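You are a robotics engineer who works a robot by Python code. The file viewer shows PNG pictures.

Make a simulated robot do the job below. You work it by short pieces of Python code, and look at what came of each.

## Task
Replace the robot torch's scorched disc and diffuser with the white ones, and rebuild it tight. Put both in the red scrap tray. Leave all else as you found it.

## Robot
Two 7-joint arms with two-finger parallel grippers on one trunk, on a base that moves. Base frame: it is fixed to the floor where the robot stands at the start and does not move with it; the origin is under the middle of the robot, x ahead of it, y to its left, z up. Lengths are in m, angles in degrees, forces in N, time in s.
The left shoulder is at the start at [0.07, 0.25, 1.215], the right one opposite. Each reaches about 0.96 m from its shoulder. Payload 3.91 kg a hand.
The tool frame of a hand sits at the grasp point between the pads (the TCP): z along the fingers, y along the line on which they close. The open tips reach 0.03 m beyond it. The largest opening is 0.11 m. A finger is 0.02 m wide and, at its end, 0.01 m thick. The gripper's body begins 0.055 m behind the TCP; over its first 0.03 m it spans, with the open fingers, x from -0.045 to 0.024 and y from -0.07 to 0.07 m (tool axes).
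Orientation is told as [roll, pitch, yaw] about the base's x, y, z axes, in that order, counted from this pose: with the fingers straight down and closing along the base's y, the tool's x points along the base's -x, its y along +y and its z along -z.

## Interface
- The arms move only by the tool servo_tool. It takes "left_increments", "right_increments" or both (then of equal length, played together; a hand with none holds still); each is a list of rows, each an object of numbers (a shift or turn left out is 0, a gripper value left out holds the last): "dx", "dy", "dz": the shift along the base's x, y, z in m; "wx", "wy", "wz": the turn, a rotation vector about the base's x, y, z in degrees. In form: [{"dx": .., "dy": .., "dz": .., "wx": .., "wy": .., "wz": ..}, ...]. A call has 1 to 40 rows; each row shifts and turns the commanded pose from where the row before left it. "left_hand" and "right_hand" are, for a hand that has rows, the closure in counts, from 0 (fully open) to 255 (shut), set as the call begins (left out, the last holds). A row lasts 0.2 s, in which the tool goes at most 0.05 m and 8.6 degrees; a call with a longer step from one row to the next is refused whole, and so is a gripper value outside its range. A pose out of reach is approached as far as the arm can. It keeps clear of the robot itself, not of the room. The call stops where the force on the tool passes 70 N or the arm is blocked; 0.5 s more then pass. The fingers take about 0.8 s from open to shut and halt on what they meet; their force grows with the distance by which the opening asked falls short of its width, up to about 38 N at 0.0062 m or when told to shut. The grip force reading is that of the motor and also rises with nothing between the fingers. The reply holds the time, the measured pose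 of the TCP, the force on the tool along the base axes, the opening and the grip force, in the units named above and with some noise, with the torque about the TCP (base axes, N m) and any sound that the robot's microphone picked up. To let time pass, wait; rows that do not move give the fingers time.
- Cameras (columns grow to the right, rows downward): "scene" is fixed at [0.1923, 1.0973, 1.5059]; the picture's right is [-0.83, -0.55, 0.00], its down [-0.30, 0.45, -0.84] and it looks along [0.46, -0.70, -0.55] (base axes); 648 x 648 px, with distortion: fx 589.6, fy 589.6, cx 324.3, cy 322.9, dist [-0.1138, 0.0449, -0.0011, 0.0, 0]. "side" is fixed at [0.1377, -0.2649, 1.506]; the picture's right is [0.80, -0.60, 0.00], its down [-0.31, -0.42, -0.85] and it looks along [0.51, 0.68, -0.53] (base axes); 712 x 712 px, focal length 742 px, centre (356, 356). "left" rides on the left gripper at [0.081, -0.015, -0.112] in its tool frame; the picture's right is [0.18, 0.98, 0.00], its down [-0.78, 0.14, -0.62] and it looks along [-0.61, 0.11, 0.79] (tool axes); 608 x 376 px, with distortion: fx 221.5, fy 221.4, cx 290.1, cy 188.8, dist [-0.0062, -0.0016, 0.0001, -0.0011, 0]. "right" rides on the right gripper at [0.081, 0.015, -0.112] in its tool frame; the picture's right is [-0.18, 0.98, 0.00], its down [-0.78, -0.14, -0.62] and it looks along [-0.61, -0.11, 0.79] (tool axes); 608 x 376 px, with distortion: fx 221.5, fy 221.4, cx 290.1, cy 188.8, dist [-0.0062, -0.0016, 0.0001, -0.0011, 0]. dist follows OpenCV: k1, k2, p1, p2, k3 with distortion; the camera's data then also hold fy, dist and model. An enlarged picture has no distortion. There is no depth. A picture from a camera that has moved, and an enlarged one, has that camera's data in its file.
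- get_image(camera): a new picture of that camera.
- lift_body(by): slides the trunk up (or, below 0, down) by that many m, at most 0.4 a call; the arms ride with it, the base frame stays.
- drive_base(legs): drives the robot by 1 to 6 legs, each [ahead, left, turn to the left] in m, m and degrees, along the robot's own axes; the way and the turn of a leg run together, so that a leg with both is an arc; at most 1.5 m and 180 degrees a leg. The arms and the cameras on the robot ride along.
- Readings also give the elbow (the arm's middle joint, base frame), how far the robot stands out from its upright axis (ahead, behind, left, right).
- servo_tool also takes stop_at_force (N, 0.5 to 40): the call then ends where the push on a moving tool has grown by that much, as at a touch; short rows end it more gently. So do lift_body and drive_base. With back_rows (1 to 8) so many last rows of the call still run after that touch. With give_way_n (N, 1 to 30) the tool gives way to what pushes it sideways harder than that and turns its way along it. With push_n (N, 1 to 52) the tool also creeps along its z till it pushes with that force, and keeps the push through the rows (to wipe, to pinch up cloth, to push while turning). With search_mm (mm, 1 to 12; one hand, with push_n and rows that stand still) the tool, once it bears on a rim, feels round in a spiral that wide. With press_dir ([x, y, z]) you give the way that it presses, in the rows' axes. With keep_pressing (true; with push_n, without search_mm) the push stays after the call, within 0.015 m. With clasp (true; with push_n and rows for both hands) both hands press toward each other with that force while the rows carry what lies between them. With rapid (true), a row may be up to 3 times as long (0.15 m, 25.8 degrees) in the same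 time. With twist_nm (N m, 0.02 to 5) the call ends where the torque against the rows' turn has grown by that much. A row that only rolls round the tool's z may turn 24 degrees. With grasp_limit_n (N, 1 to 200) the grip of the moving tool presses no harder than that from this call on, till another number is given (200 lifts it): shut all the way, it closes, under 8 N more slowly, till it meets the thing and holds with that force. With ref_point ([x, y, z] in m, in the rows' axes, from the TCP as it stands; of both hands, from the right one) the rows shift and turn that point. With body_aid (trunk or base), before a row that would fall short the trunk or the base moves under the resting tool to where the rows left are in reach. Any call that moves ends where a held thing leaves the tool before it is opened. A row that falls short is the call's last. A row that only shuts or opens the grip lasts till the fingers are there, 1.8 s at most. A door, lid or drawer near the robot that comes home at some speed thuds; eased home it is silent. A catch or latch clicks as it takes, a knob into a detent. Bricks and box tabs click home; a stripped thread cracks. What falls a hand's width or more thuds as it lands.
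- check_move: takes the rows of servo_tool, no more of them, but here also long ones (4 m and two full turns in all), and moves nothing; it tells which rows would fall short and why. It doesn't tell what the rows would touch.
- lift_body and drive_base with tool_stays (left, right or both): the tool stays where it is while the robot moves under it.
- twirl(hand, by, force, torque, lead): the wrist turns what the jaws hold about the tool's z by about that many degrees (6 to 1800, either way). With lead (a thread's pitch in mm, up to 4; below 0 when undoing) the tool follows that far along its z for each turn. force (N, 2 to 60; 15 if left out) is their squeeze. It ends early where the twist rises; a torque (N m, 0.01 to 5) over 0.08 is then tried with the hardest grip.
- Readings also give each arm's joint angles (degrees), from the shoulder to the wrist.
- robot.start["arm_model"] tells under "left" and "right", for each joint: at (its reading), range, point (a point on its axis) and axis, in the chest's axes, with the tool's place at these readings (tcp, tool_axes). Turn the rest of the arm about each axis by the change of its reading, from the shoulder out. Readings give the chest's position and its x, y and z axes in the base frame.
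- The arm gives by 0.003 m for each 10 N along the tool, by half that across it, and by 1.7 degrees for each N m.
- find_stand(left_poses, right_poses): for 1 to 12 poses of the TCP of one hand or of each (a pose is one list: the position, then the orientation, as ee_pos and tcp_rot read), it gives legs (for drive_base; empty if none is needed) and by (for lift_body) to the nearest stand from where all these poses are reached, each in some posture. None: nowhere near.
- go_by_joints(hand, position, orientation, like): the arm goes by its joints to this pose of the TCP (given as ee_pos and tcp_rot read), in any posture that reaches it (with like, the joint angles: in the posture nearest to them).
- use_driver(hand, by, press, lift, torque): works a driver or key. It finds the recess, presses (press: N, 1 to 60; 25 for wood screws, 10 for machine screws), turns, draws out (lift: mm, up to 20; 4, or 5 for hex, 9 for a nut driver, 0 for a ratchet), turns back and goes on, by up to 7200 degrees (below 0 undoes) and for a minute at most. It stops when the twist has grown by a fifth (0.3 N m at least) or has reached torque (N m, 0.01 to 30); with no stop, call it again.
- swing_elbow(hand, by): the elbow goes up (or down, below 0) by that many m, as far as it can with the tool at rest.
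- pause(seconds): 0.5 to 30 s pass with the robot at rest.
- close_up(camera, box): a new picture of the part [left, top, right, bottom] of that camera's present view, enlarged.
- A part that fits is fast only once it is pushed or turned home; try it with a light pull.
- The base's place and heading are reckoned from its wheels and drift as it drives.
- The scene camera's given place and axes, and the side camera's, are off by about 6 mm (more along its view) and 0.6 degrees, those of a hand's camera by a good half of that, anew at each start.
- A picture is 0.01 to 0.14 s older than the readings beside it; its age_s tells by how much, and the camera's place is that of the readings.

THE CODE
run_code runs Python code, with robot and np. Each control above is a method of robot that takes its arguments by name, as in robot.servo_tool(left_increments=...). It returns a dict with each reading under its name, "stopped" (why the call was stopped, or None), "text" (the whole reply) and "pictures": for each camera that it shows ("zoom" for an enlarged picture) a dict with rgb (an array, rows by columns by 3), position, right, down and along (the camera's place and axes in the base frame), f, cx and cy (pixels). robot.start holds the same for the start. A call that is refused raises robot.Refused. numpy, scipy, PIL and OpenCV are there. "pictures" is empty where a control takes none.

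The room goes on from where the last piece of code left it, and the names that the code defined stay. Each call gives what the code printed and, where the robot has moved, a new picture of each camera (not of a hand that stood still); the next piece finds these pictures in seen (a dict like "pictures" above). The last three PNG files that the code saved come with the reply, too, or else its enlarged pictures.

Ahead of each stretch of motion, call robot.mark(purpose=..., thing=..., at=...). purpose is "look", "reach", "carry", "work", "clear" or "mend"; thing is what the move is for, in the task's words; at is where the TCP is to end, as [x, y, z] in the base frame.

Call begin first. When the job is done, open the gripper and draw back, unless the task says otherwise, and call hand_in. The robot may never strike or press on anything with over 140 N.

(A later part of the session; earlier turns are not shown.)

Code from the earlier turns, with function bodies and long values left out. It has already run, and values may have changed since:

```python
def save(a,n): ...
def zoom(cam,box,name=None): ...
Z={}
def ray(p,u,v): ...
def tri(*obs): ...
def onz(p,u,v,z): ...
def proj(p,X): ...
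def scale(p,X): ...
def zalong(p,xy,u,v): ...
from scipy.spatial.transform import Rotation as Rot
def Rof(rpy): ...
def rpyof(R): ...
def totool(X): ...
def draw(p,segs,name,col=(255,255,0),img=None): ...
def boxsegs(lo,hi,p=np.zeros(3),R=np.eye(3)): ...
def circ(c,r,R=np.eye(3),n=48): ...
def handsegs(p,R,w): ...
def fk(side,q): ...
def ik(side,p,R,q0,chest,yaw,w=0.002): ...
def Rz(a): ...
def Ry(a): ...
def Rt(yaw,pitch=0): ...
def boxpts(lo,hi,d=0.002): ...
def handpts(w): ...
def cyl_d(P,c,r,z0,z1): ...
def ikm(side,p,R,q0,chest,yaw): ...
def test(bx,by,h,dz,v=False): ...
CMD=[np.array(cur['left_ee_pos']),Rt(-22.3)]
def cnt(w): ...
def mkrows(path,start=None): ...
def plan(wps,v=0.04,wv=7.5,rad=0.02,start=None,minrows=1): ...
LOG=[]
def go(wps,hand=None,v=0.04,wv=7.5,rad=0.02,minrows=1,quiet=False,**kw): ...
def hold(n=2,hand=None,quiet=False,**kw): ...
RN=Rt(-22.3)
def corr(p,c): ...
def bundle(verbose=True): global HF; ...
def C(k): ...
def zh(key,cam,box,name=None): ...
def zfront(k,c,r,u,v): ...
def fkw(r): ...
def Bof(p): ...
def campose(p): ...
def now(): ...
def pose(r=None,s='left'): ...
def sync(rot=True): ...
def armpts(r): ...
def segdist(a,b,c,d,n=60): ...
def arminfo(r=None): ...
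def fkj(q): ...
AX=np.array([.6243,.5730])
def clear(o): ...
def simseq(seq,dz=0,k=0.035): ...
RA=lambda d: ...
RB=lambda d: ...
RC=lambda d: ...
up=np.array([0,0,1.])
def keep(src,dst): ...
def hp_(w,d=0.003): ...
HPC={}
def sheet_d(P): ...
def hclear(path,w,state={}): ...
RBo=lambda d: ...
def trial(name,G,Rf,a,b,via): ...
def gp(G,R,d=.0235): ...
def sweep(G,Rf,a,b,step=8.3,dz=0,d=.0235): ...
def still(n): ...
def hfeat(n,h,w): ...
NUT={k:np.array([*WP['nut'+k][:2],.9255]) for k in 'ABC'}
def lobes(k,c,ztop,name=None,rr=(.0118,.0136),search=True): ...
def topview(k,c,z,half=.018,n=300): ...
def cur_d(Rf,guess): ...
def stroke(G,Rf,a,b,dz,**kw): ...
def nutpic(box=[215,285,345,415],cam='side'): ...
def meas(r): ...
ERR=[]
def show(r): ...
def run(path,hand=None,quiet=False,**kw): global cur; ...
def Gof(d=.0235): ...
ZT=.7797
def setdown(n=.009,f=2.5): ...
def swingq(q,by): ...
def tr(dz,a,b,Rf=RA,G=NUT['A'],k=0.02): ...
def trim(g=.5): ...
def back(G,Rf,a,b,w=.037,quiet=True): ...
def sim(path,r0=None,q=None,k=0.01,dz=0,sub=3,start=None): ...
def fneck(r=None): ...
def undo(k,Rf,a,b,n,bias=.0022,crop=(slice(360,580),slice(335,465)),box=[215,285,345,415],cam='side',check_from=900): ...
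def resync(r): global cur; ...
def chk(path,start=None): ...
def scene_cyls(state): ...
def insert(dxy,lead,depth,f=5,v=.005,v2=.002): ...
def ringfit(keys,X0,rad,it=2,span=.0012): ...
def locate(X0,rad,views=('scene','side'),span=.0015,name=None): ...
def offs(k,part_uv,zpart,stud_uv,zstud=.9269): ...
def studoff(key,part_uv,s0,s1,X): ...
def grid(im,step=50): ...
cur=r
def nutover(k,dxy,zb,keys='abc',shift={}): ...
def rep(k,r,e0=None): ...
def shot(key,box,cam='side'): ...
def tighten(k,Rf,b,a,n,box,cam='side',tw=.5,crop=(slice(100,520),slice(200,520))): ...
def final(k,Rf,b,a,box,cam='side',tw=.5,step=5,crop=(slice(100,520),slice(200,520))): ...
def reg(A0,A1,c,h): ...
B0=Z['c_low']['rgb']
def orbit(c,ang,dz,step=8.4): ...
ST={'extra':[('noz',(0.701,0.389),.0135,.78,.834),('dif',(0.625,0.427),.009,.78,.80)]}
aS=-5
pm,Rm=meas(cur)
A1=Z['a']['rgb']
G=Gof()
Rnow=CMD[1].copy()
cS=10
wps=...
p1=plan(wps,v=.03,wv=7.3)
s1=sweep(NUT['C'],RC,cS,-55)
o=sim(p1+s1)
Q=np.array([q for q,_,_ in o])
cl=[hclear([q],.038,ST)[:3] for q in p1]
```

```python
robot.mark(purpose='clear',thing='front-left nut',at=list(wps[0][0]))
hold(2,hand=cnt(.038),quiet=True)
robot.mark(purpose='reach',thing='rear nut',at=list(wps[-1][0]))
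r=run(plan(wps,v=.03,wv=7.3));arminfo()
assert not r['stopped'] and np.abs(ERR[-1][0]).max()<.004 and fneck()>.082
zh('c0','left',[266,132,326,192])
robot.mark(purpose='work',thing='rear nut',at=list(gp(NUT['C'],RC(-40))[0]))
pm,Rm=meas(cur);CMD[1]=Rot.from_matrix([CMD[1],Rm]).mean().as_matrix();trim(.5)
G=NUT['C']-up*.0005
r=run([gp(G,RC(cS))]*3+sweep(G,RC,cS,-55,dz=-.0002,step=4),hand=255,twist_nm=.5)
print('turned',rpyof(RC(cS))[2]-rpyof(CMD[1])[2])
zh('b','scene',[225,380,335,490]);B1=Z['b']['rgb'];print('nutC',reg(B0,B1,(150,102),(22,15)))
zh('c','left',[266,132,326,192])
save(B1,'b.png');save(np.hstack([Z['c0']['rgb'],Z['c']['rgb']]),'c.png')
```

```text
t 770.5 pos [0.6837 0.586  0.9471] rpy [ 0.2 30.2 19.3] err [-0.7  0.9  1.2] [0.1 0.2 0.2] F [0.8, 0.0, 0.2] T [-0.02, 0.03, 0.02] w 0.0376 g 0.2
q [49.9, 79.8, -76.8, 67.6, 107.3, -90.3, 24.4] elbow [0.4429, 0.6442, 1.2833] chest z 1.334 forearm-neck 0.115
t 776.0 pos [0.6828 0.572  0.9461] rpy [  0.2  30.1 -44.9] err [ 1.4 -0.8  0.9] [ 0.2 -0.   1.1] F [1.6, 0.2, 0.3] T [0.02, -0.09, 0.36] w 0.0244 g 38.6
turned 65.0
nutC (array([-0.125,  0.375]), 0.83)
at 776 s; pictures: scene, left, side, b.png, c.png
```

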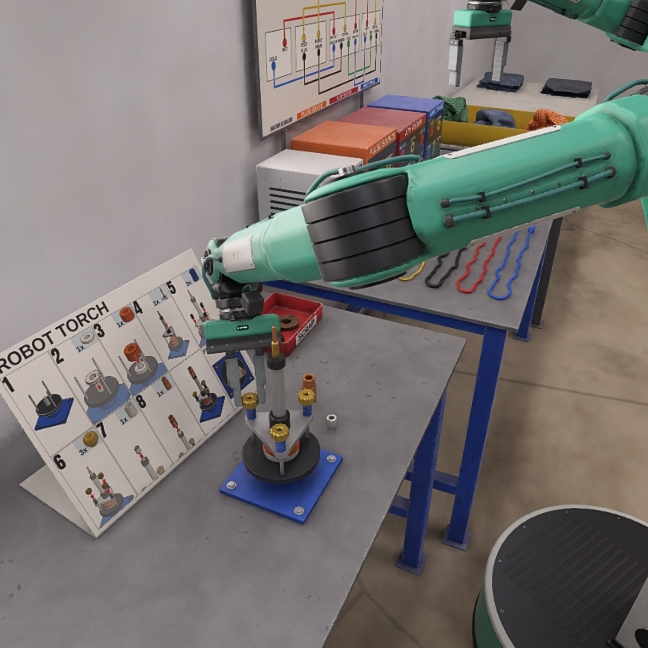

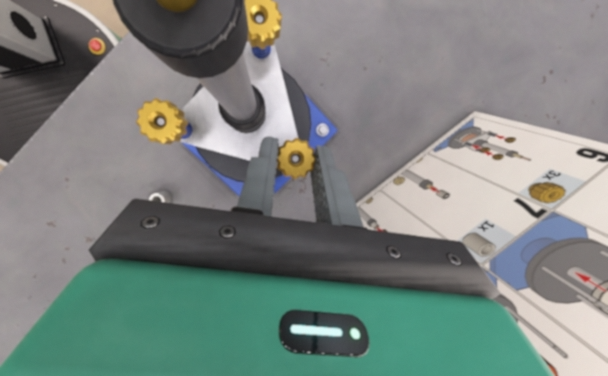

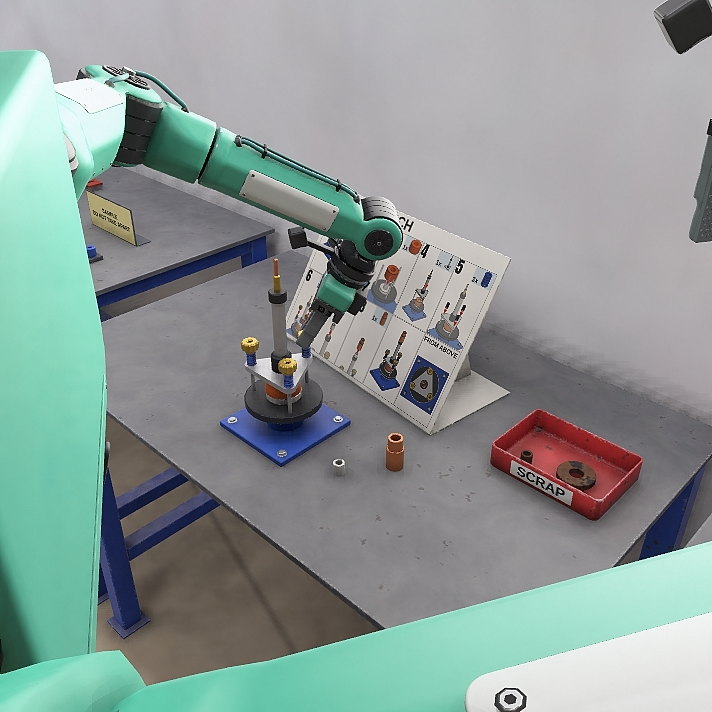

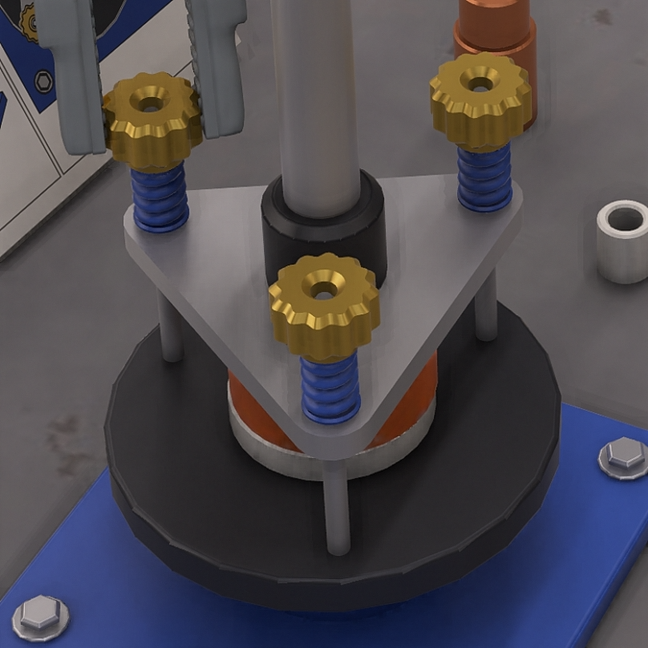

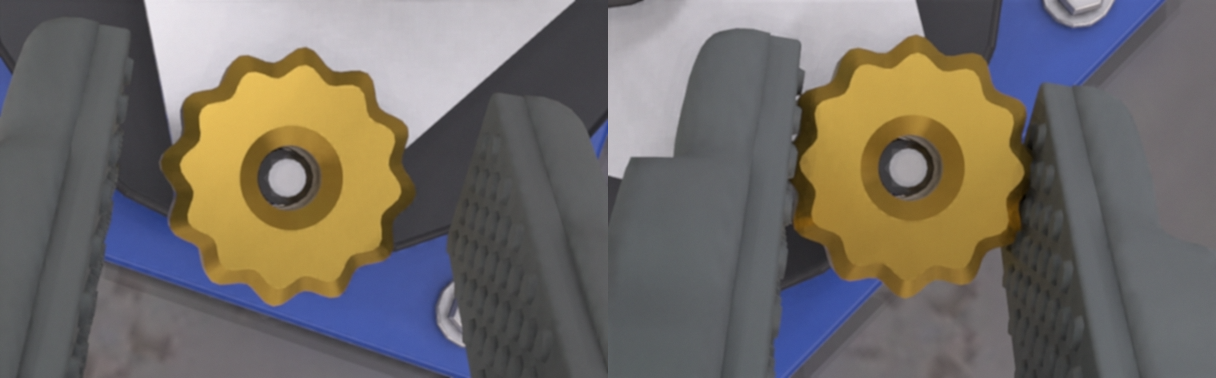

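```python
trim(.6)
G=NUT['C']-up*.0015;dd=.0220
bk=still(2)+sweep(G,RC,-55,0,d=dd);print(hclear(bk,.037,{**ST,'skip':'C'}))
r=run(bk,hand=cnt(.037));trim(.35)
zh('c0','left',[266,132,326,192])
r=run([gp(G,RC(0),dd)]*3+sweep(G,RC,0,-55,dz=-.0001,step=4,d=dd),hand=255,twist_nm=.5)
print('turned',rpyof(RC(0))[2]-rpyof(CMD[1])[2])
zh('b','scene',[225,380,335,490]);B2=Z['b']['rgb'];print('nutC',reg(B0,B2,(150,102),(22,15)))
zh('c','left',[266,132,326,192])
save(np.hstack([B1,B2]),'b.png');save(np.hstack([Z['c0']['rgb'],Z['c']['rgb']]),'c.png')
```

```text
(0.0109, 'fing', 'collar', 2.0)
t 778.7 pos [0.6836 0.5839 0.9422] rpy [ 0.2 30.   9.4] err [-0.5  0.9 -0.9] [0.2 0.  0.3] F [0.3, -1.0, 0.2] T [0.02, -0.03, 0.05] w 0.0371 g 0.0
t 781.0 pos [0.684  0.5783 0.9427] rpy [ 0.2 30.2 -5.3] err [-0.2 -1.9 -0.3] [0.2 0.1 0.1] F [0.3, 2.7, 1.5] T [-0.16, -0.07, -0.22] w 0.0241 g 38.0
    ['stopped in row 8 (left hand): the torque grew by the amount asked; the commanded pose is now the measured one']
turned 14.4375
nutC (array([0.125, 0.625]), 0.71)
at 781 s; pictures: scene, left, side, b.png, c.png
```

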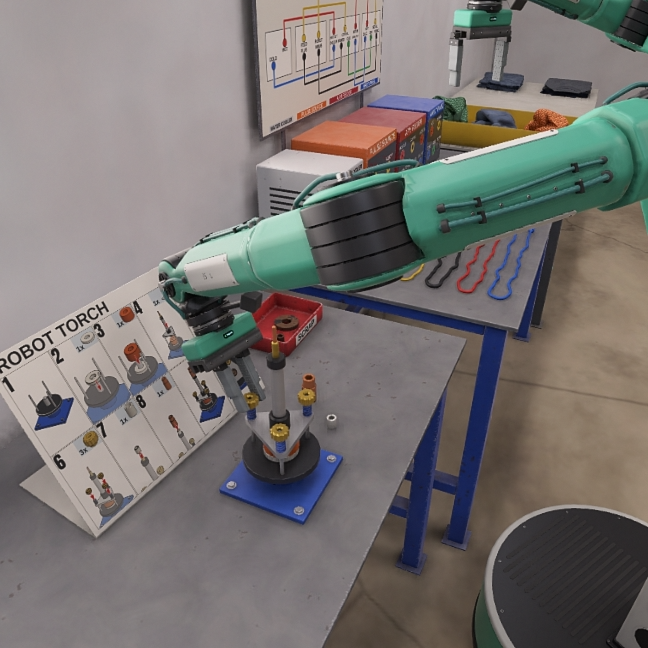

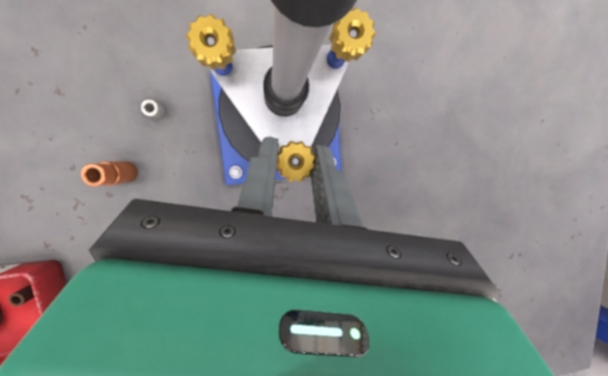

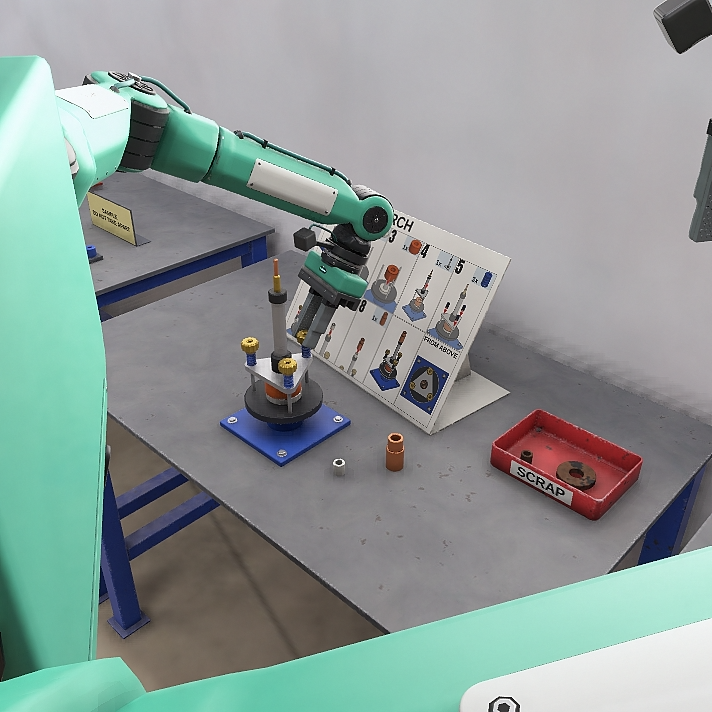

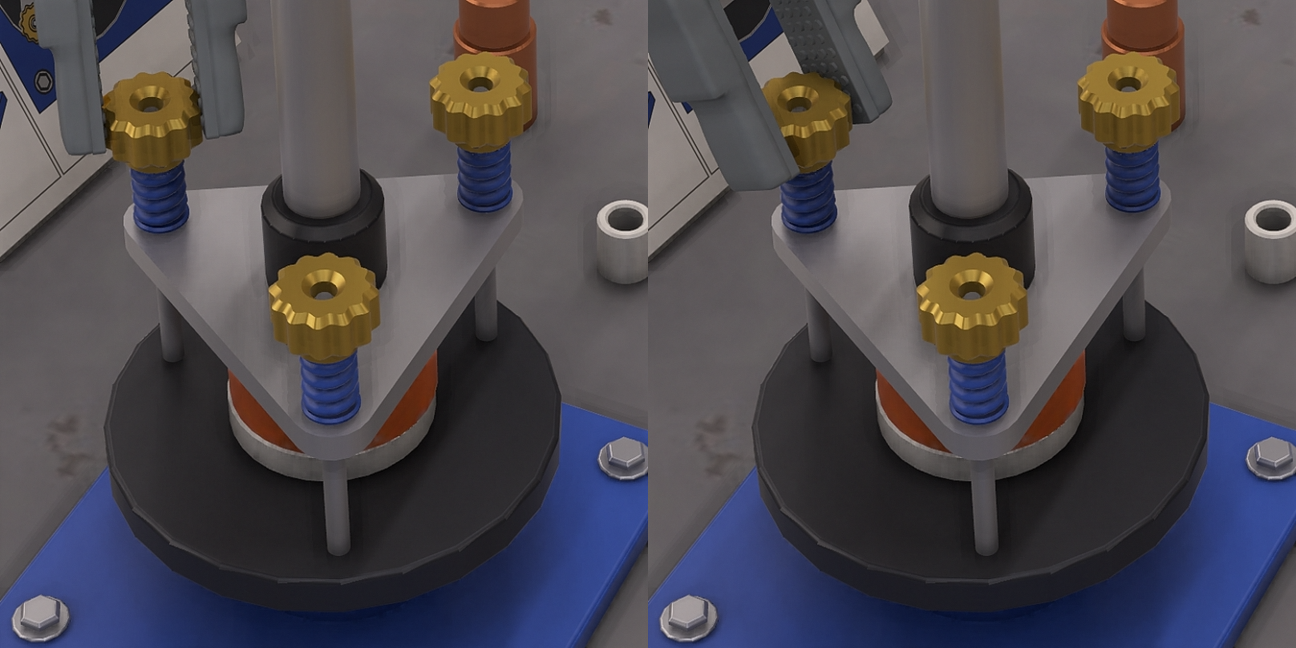

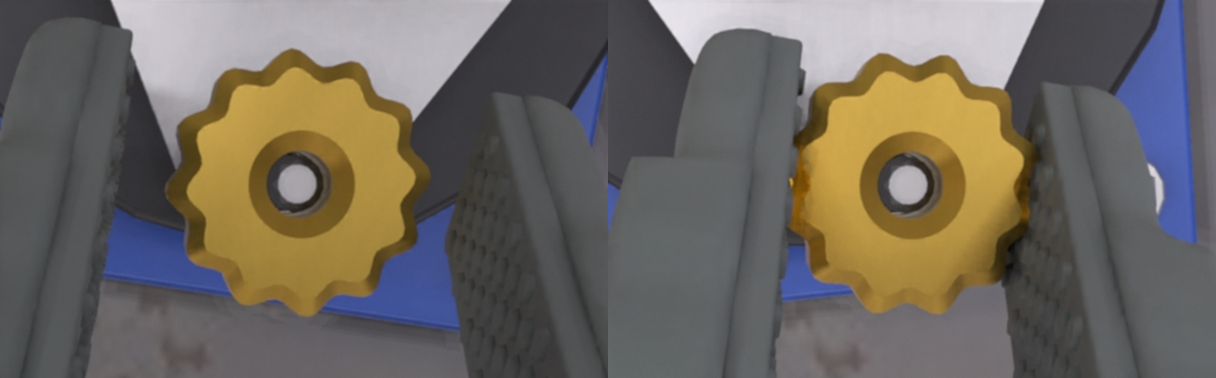

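```python
resync(cur)
XD=locate(np.array([.625,.4271,.7992]),[.0080,.0058],name='a.png');print(XD)
XZ=locate(np.array([.7012,.389,.8337]),[.0108,.0080],name='b.png');print(XZ)
ST2={'extra':[('noz',XZ,.0135,.78,.834),('plate',AX,.062,.88,.89)]}
G=Gof();Rnow=CMD[1].copy();TD=np.array([XD[0],XD[1],ZT+.034])
wps=[gp(G+[.016,-.002,.028],Rnow),gp([.695,.515,.96],Rt(-14,22)),([.645,.435,.925],Rt(-21,4)),(TD+up*.035,RN),(TD,RN)]
p1=plan(wps,v=.035,wv=7);o=sim(p1)
cl=[hclear([q],.036,ST2)[:3] for q in p1];print(len(p1),cl,clear(o));chk(p1)
for i,(p,R,r) in enumerate(LOG[:13]): print(i,r['t'],np.round(p,4),np.round(rpyof(R)),np.round(r['left_joint angles']),r['left_gripper_width'],r['left_finger_force'],r['left_contact_force'],r['stopped'])
```

```text
[0.6252 0.4271 0.7995]
[0.701  0.3896 0.8332]
11 [(0.0039, 'fing', 'nutC'), (0.0157, 'fing', 'nutC'), (0.0274, 'fing', 'nutC'), (0.0406, 'fing', 'nutC'), (0.0418, 'fing', 'plate'), (0.0386, 'fing', 'plate'), (0.0471, 'fing', 'plate'), (0.0311, 'body', 'nutB'), (0.0251, 'body', 'nutB'), (0.0175, 'body', 'plate'), (0.0175, 'body', 'plate')] ((np.float64(0.036), 'fore', 'neck', 10), 'margin 18', 'err 0.1', 'end q', array([ 40,  77, -84, 100,  68, -50,  30]), array([0.44, 0.64, 1.25]))
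every row is in reach
0 4.5 [0.62  0.577 1.125] [  0.   0. -22.] [ 41. 119. -46. 108. 110. -82.  -3.] 0.0466 0.1 [0.2, -0.1, 0.8] None
1 5.7 [0.6258 0.5728 1.0625] [  0.   0. -22.] [ 39. 116. -52. 110. 106. -75.  -1.] 0.0466 0.1 [0.3, 0.8, 0.1] None
2 6.7 [0.624  0.5723 1.0629] [ -0.   0. -22.] [ 39. 116. -52. 110. 106. -75.  -1.] 0.0261 37.9 [1.1, 1.9, 1.3] None
3 8.4 [0.624  0.5723 1.0709] [ -0.   0. -22.] [ 39. 116. -51. 110. 106. -76.  -1.] 0.0261 38.1 [-0.7, -0.2, -1.0] None
4 12.0 [0.7   0.39  0.825] [  0.   0. -22.] [ 16.  69. -29. 102.  68. -83.  21.] 0.0261 38.0 [0.3, 1.3, -1.5] None
5 13.4 [0.7   0.39  0.816] [  0.   0. -22.] [ 16.  68. -29. 101.  67. -83.  21.] 0.0261 37.9 [0.6, -0.9, -2.3] stopped in row 5 (left hand): the force on the tool changed by as much as was asked; the commanded pose now lies on the row's line, as far along as the tool got
6 14.2 [0.7006 0.3892 0.8202] [ -0.   0. -22.] [ 16.  68. -29. 101.  67. -83.  21.] 0.0401 0.1 [0.0, 0.4, 0.0] None
7 18.9 [0.6243 0.573  1.075 ] [  0.   0. -22.] [ 21. 114. -53. 109. 104. -55.  -0.] 0.0401 0.1 [-1.1, -0.7, 0.0] None
8 19.7 [0.6243 0.573  1.056 ] [  0.   0. -22.] [ 20. 112. -54. 109. 102. -53.   2.] 0.0401 0.1 [0.8, 0.5, 0.9] None
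9 21.5 [0.6243 0.573  1.056 ] [  0.   0. -22.] [ 20. 112. -54. 109. 101. -53.   2.] 0.0166 17.4 [2.0, 3.5, -0.3] None
10 22.8 [0.6243 0.573  1.068 ] [  0.   0. -22.] [ 20. 113. -53. 110. 102. -54.   1.] 0.0166 17.1 [1.6, 2.4, -0.2] None
11 26.7 [0.86  0.272 0.821] [  0.   0. -22.] [ 41.  35. -39.  53.  50. -80.   4.] 0.0166 17.3 [0.3, -0.3, -0.3] None
12 28.2 [0.86  0.272 0.811] [  0.   0. -22.] [ 42.  34. -40.  52.  49. -79.   4.] 0.0166 17.5 [0.1, 0.1, -0.7] stopped in row 5 (left hand): the force on the tool changed by as much as was asked; the commanded pose now lies on the row's line, as far along as the tool got
at 781 s; pictures: scene, side, a.png, b.png
```

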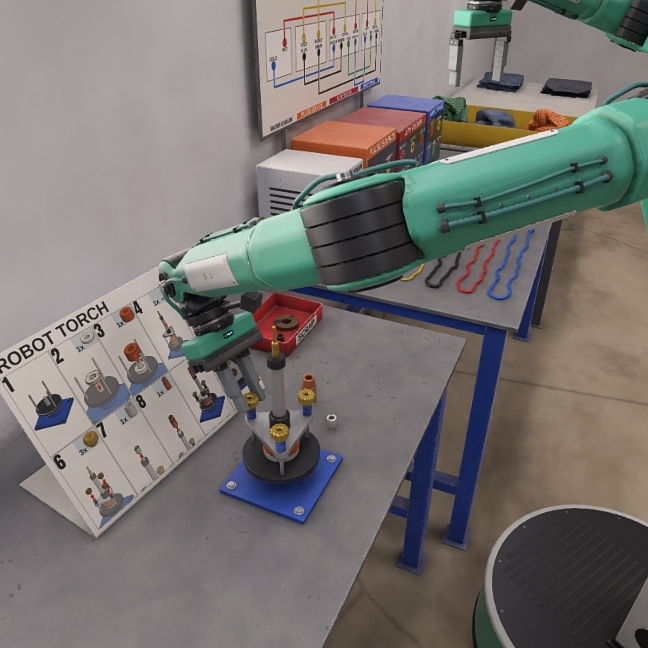

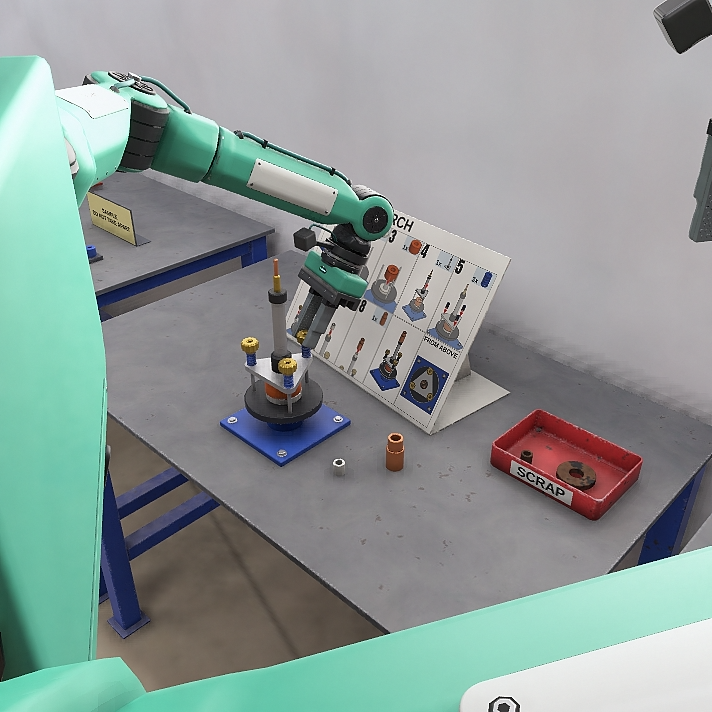

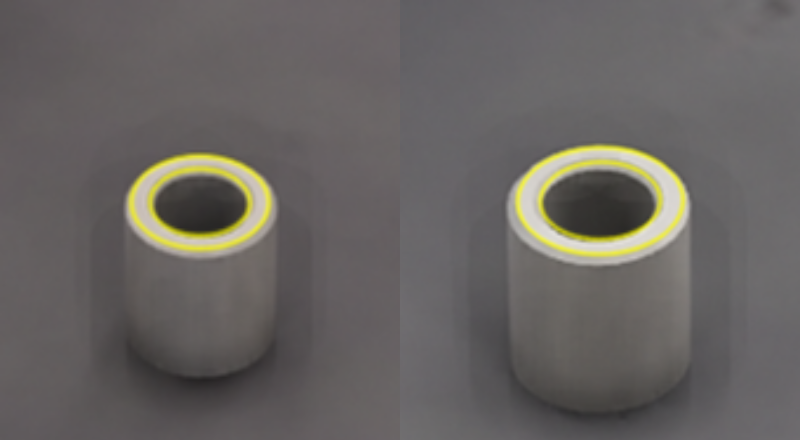

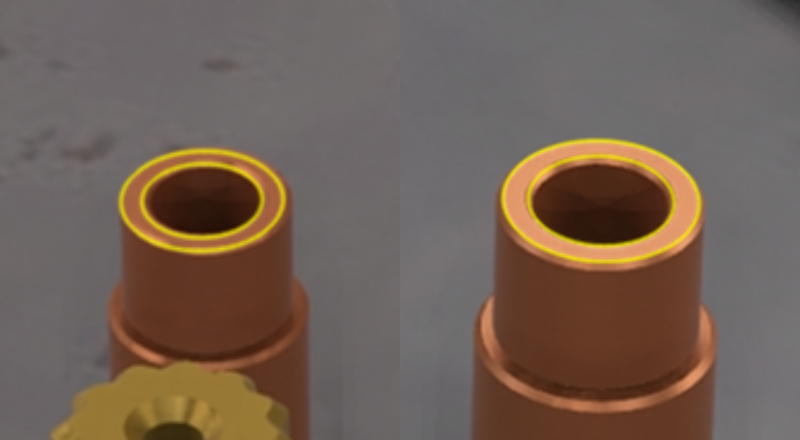

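```python
robot.mark(purpose='clear',thing='rear nut',at=list(wps[0][0]))
hold(2,hand=cnt(.037),quiet=True)
robot.mark(purpose='reach',thing='white diffuser',at=list(TD))
r=run(plan(wps,v=.033,wv=7));arminfo()
zh('a','side',[304,425,374,495]);zh('b','scene',[297,385,367,455]);zh('c','left',[240,100,360,200])
for k in 'abc': save(Z[k]['rgb'],k+'.png')
```

```text
t 784.7 pos [0.6244 0.428  0.8134] rpy [ -0.4  -0.1 -21.8] err [-0.8  0.9 -0.3] [-0.4  0.   0.5] F [0.0, -0.9, -0.4] T [-0.02, 0.04, 0.0] w 0.0374 g 0.0
q [45.4, 77.6, -90.6, 100.5, 68.9, -48.8, 31.3] elbow [0.4421, 0.6407, 1.2522] chest z 1.3276 forearm-neck 0.098
at 785 s; pictures: scene, left, side, a.png, b.png, c.png
```

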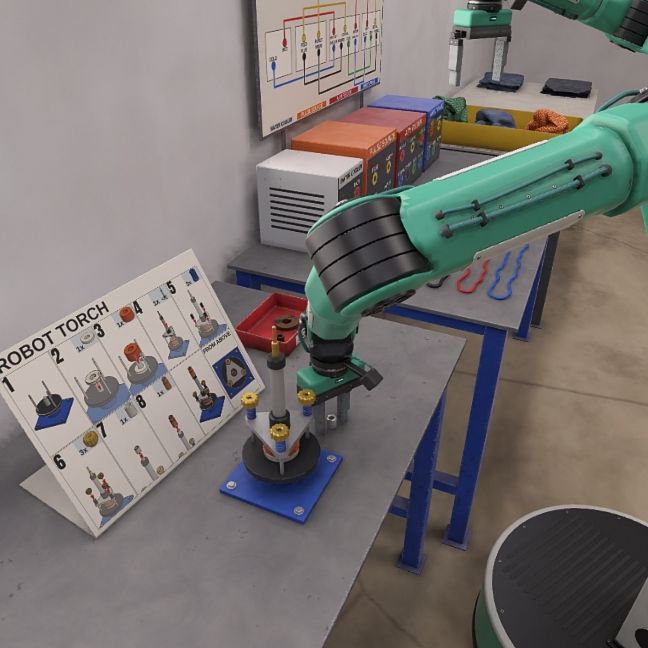

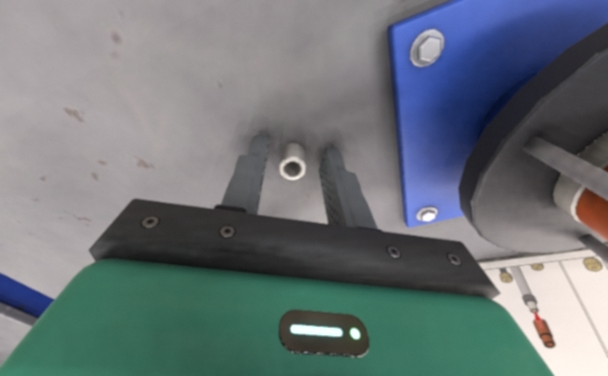

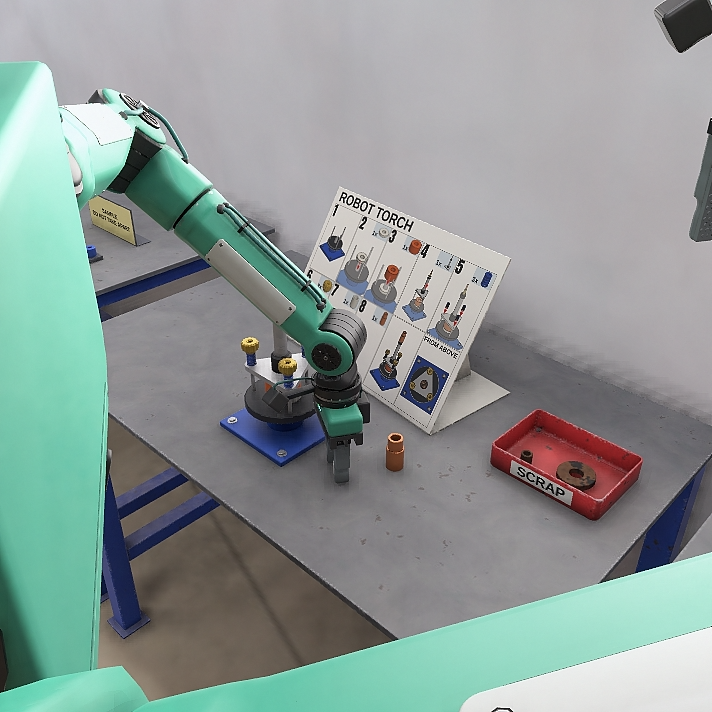

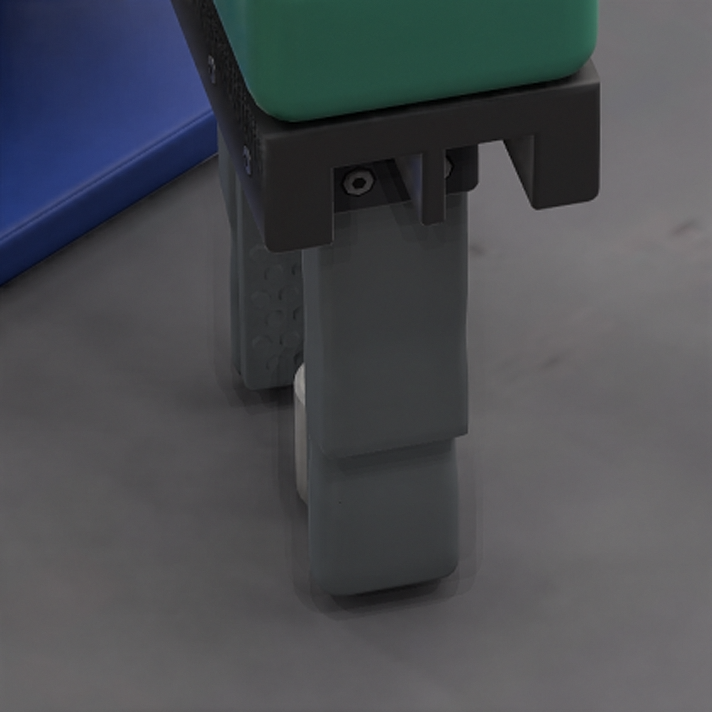

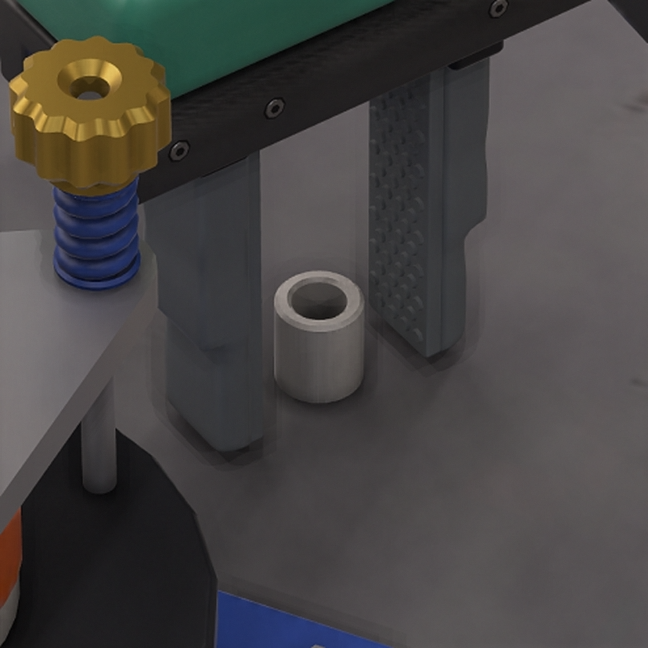

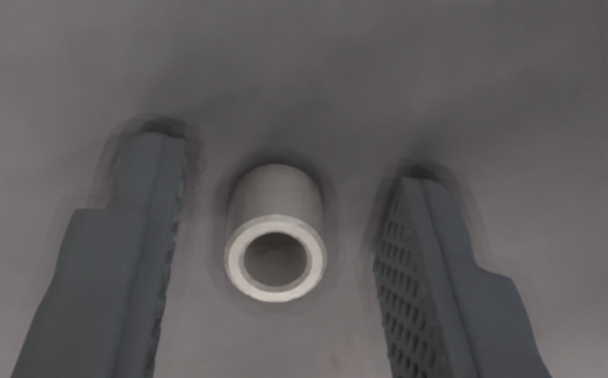

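```python
pm,Rm=meas(cur);CMD[1]=Rot.from_matrix([CMD[1],Rm]).mean().as_matrix();trim(.5)
r=run([(TD,RN)]*4,hand=255,grasp_limit_n=20)
if r['left_finger_force']<14: r=hold(2)
assert r['left_finger_force']>14 and .015<r['left_gripper_width']<.019
TH=np.array([*AX,1.110])
robot.mark(purpose='carry',thing='white diffuser',at=[*AX,1.057])
p2=plan([(TD+up*.12+[0,.005,0],RN),([.625,.475,1.09],RN),([.6245,.545,1.128],RN),(TH+up*.010,RN),(TH,RN)],v=.04,rad=.025)
o=sim(p2);print(len(p2),hclear(p2,.017,ST2),clear(o),[(np.round(np.hypot(*(p[:2]-AX)),3),round(p[2]-.034,3)) for p,_ in p2[-7:]]);chk(p2)
r=run(p2);arminfo()
zh('a','side',[252,235,302,285]);zh('b','scene',[250,305,300,355]);zh('c','left',[264,118,324,178])
for k in 'abc': save(grid(Z[k]['rgb']),k+'.png')
```

```text
t 786.0 pos [0.626  0.429  0.8124] rpy [ -0.4  -0.1 -21.8] err [ 0.9  1.9 -1.3] [-0.4  0.1  0.5] F [0.2, 0.7, -0.1] T [0.03, 0.0, 0.01] w 0.0163 g 18.5
12 (0.0097, 'fing', 'tip', 11.0) ((np.float64(0.039), 'fore', 'neck', 0), 'margin 26', 'err 0.0', 'end q', array([ 58, 109, -72, 109,  95, -75,   2]), array([0.29, 0.7 , 1.39])) [(np.float64(0.118), np.float64(0.983)), (np.float64(0.108), np.float64(1.02)), (np.float64(0.094), np.float64(1.053)), (np.float64(0.064), np.float64(1.074)), (np.float64(0.03), np.float64(1.091)), (np.float64(0.003), np.float64(1.087)), (np.float64(0.0), np.float64(1.076))]
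every row is in reach
t 788.9 pos [0.6235 0.5753 1.1108] rpy [ -0.3  -0.1 -21.9] err [-0.8  2.3  0.8] [-0.3  0.   0.4] F [0.5, 0.0, 0.5] T [0.01, -0.01, -0.02] w 0.0163 g 18.7
q [63.6, 108.6, -76.7, 109.7, 94.0, -75.9, 2.0] elbow [0.2817, 0.7014, 1.387] chest z 1.3369 forearm-neck 0.231
at 789 s; pictures: scene, left, side, a.png, b.png, c.png
```

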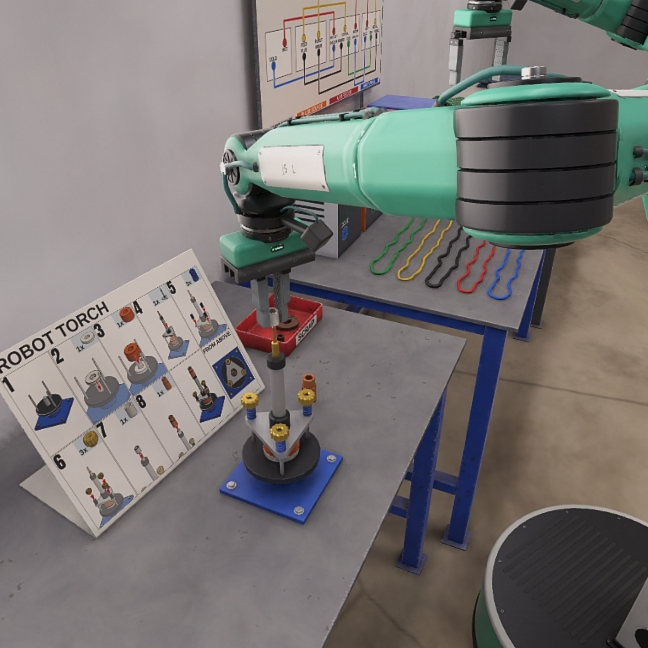

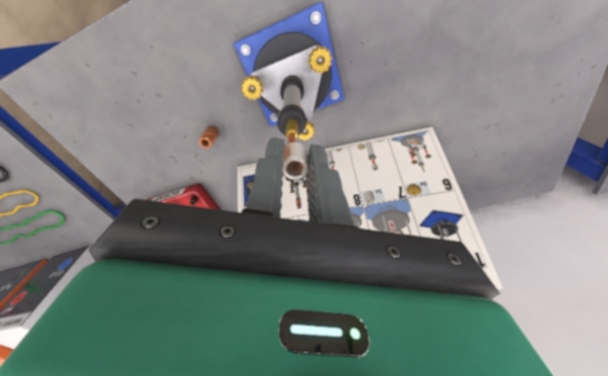

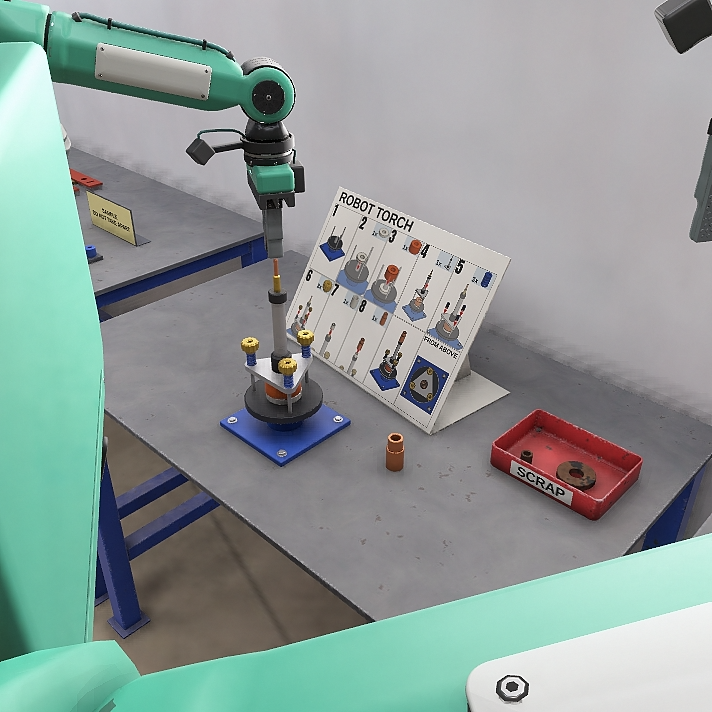

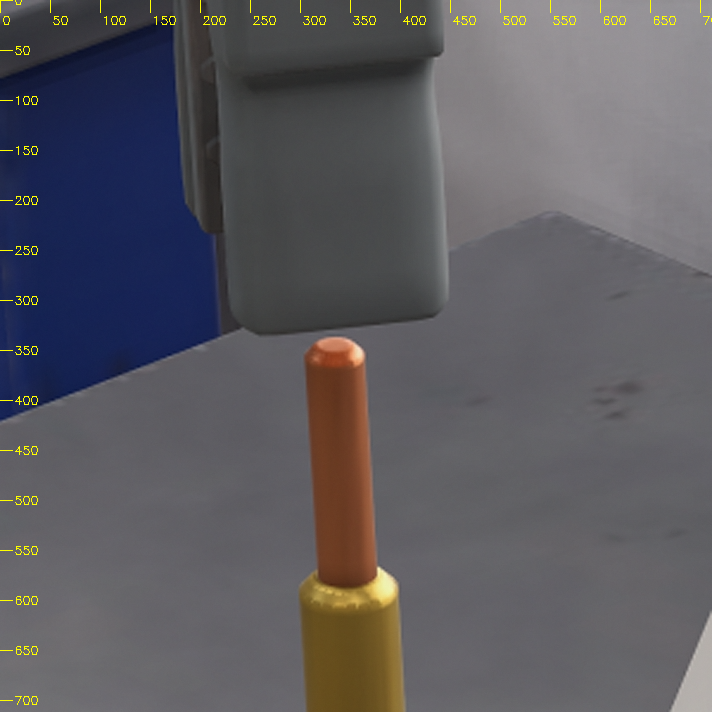

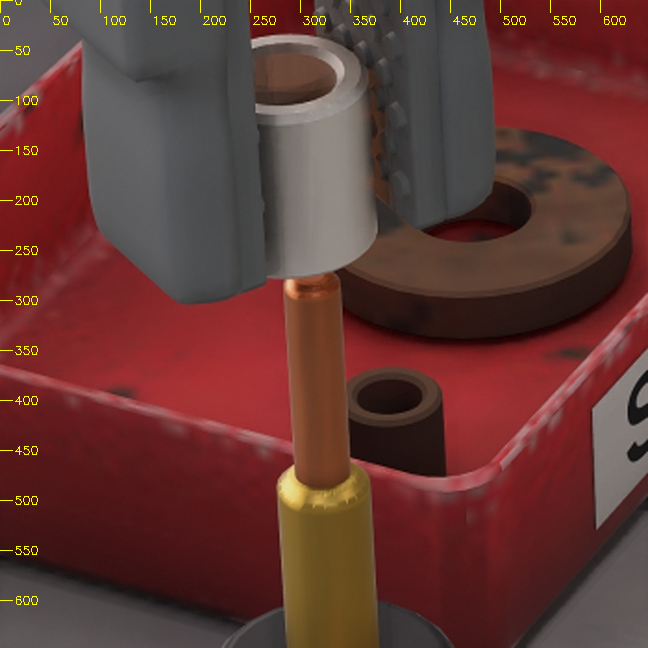

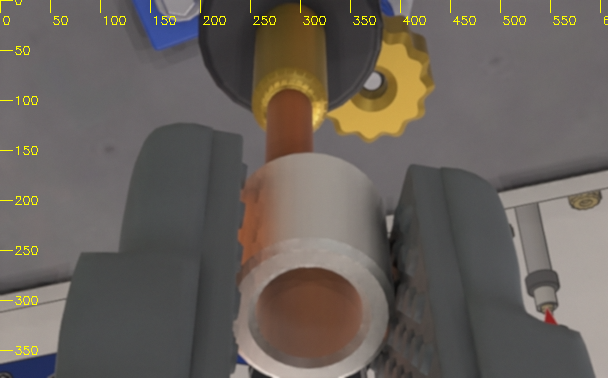

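```python
z0=CMD[0][2]
r=insert([-.0002,-.0025],.005,.055,f=7,v=.005)
print(z0-CMD[0][2])
zh('a','side',[252,255,302,305]);zh('b','scene',[250,325,300,375]);zh('c','left',[264,118,324,178])
for k in 'abc': save(grid(Z[k]['rgb']),k+'.png')
```

```text
t 792.7 pos [0.6245 0.572  1.0552] rpy [ -0.3  -0.1 -21.9] err [ 0.4  1.5 -0. ] [-0.3  0.1  0.4] F [-2.7, 0.9, 0.6] T [0.01, 0.02, -0.02] w 0.0163 g 18.7
    ["stopped in row 16 (left hand): the force on the tool changed by as much as was asked; the commanded pose now lies on the row's line, as far along as the tool got"]
0.054750000000000076
at 793 s; pictures: scene, left, side, a.png, b.png, c.png
```

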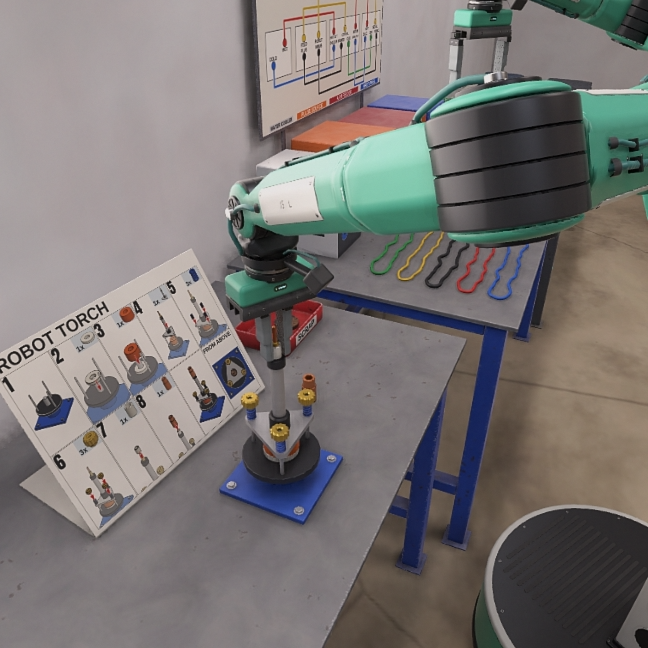

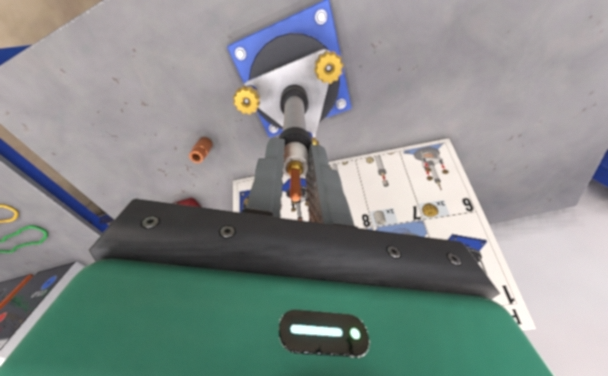

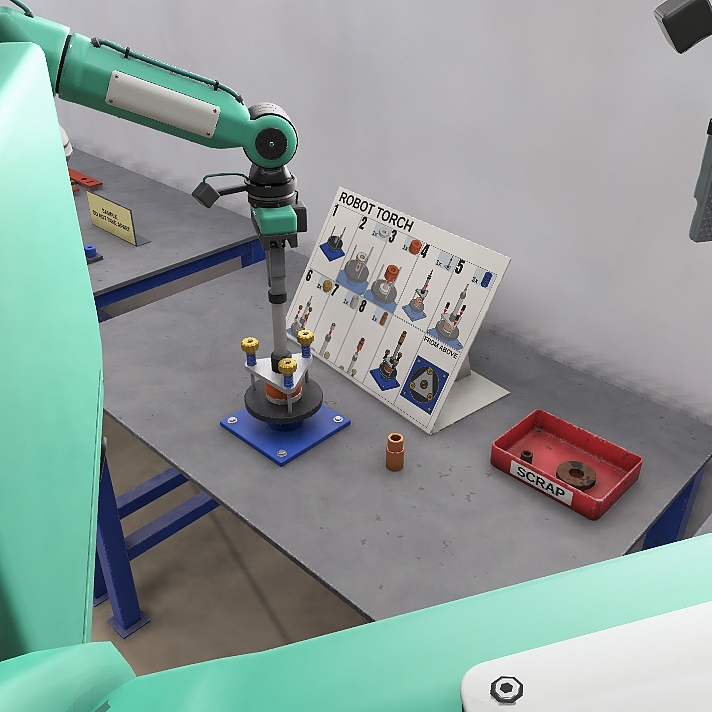

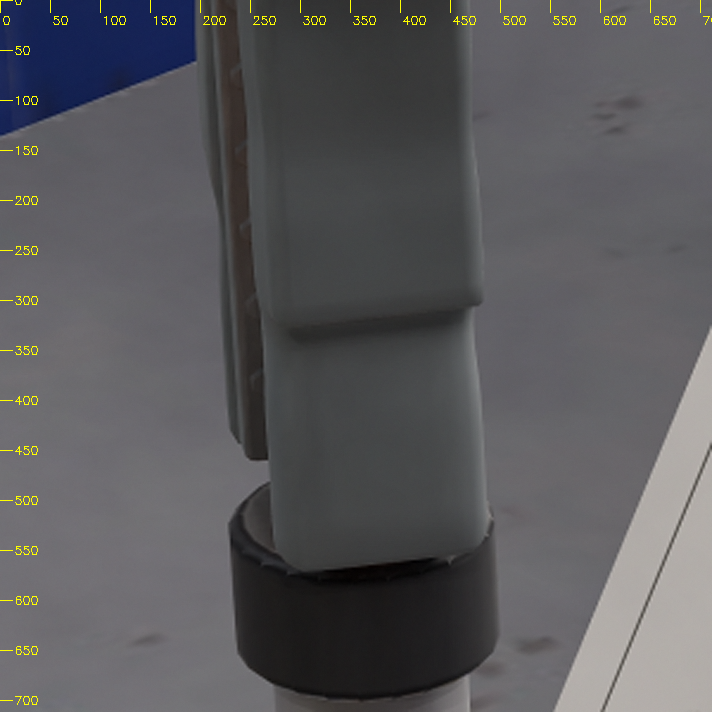

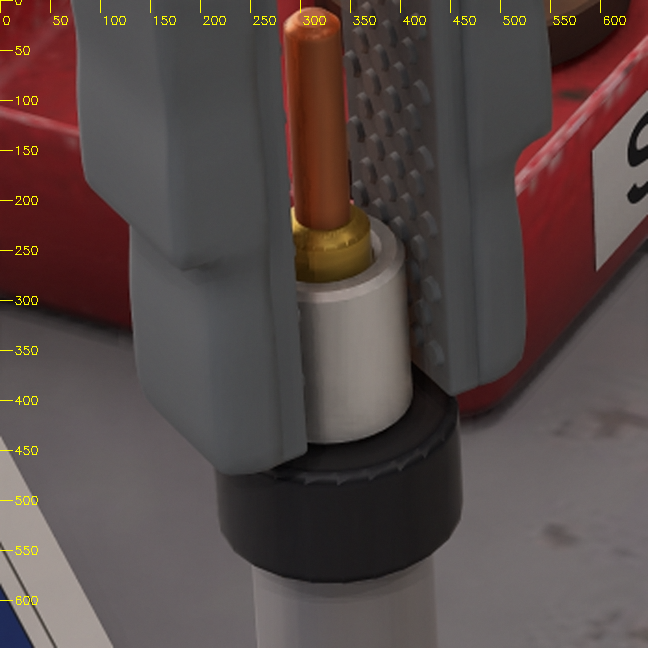

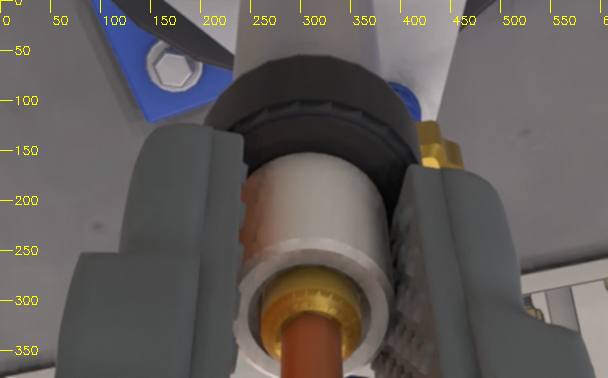

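```python
TZ=np.array([.7008,.3892,.8205]);P_=CMD[0].copy();CMD[:]=[P_+ERR[-1][0]*.6,Rot.from_matrix([CMD[1],meas(cur)[1]]).mean().as_matrix()];P_=CMD[0].copy()
ST3={'extra':[('dif',AX,.009,1.02,1.043),('plate',AX,.062,.88,.89)]}
wps=[(P_+[.030,-.012,.030],RN),([.690,.485,1.065],RN),([.700,.405,.94],RN),(TZ+up*.05,RN),(TZ,RN)]
p1=plan(wps,v=.04,rad=.025);o=sim(p1)
cl=[hclear([q],.043,{'extra':ST3['extra']+[('noz',TZ,.0135,.78,.834)]})[:3] for q in p1];print(len(p1),cl,clear(o));chk(p1)
assert min(c[0] for c in cl)>.005 and clear(o)[0][0]>.015
robot.mark(purpose='clear',thing='white diffuser',at=list(wps[0][0]))
hold(2,hand=cnt(.043),quiet=True,grasp_limit_n=200);print(cur['left_gripper_width'])
robot.mark(purpose='reach',thing='nozzle',at=list(TZ))
r=run(plan(wps,v=.04,rad=.025));arminfo()
zh('a','side',[252,255,302,305]);zh('b','scene',[250,320,330,400]);zh('c','left',[230,110,370,230])
for k in 'abc': save(Z[k]['rgb'],k+'.png')
```

```text
12 [(0.0116, 'fing', 'dif'), (0.025, 'fing', 'dif'), (0.048, 'fing', 'dif'), (0.0719, 'fing', 'ring'), (0.0806, 'body', 'tip'), (0.0879, 'body', 'dif'), (0.0924, 'fing', 'plate'), (0.072, 'fing', 'noz'), (0.0358, 'fing', 'noz'), (0.0076, 'fing', 'noz'), (0.008, 'fing', 'noz'), (0.008, 'fing', 'noz')] ((np.float64(0.034), 'fore', 'neck', 11), 'margin 37', 'err 0.0', 'end q', array([ 44,  67, -80,  88,  72, -57,  24]), array([0.48, 0.6 , 1.22]))
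every row is in reach
0.0432
t 796.2 pos [0.7033 0.3908 0.8198] rpy [ -0.1  -0.2 -22.4] err [ 2.5  1.6 -0.7] [-0.1 -0.1 -0.1] F [0.6, 0.7, -1.1] T [-0.01, 0.04, 0.03] w 0.0432 g 0.0
q [47.4, 68.1, -84.5, 88.6, 73.0, -55.5, 25.0] elbow [0.4812, 0.5995, 1.225] chest z 1.3369 forearm-neck 0.098
at 796 s; pictures: scene, left, side, a.png, b.png, c.png
```

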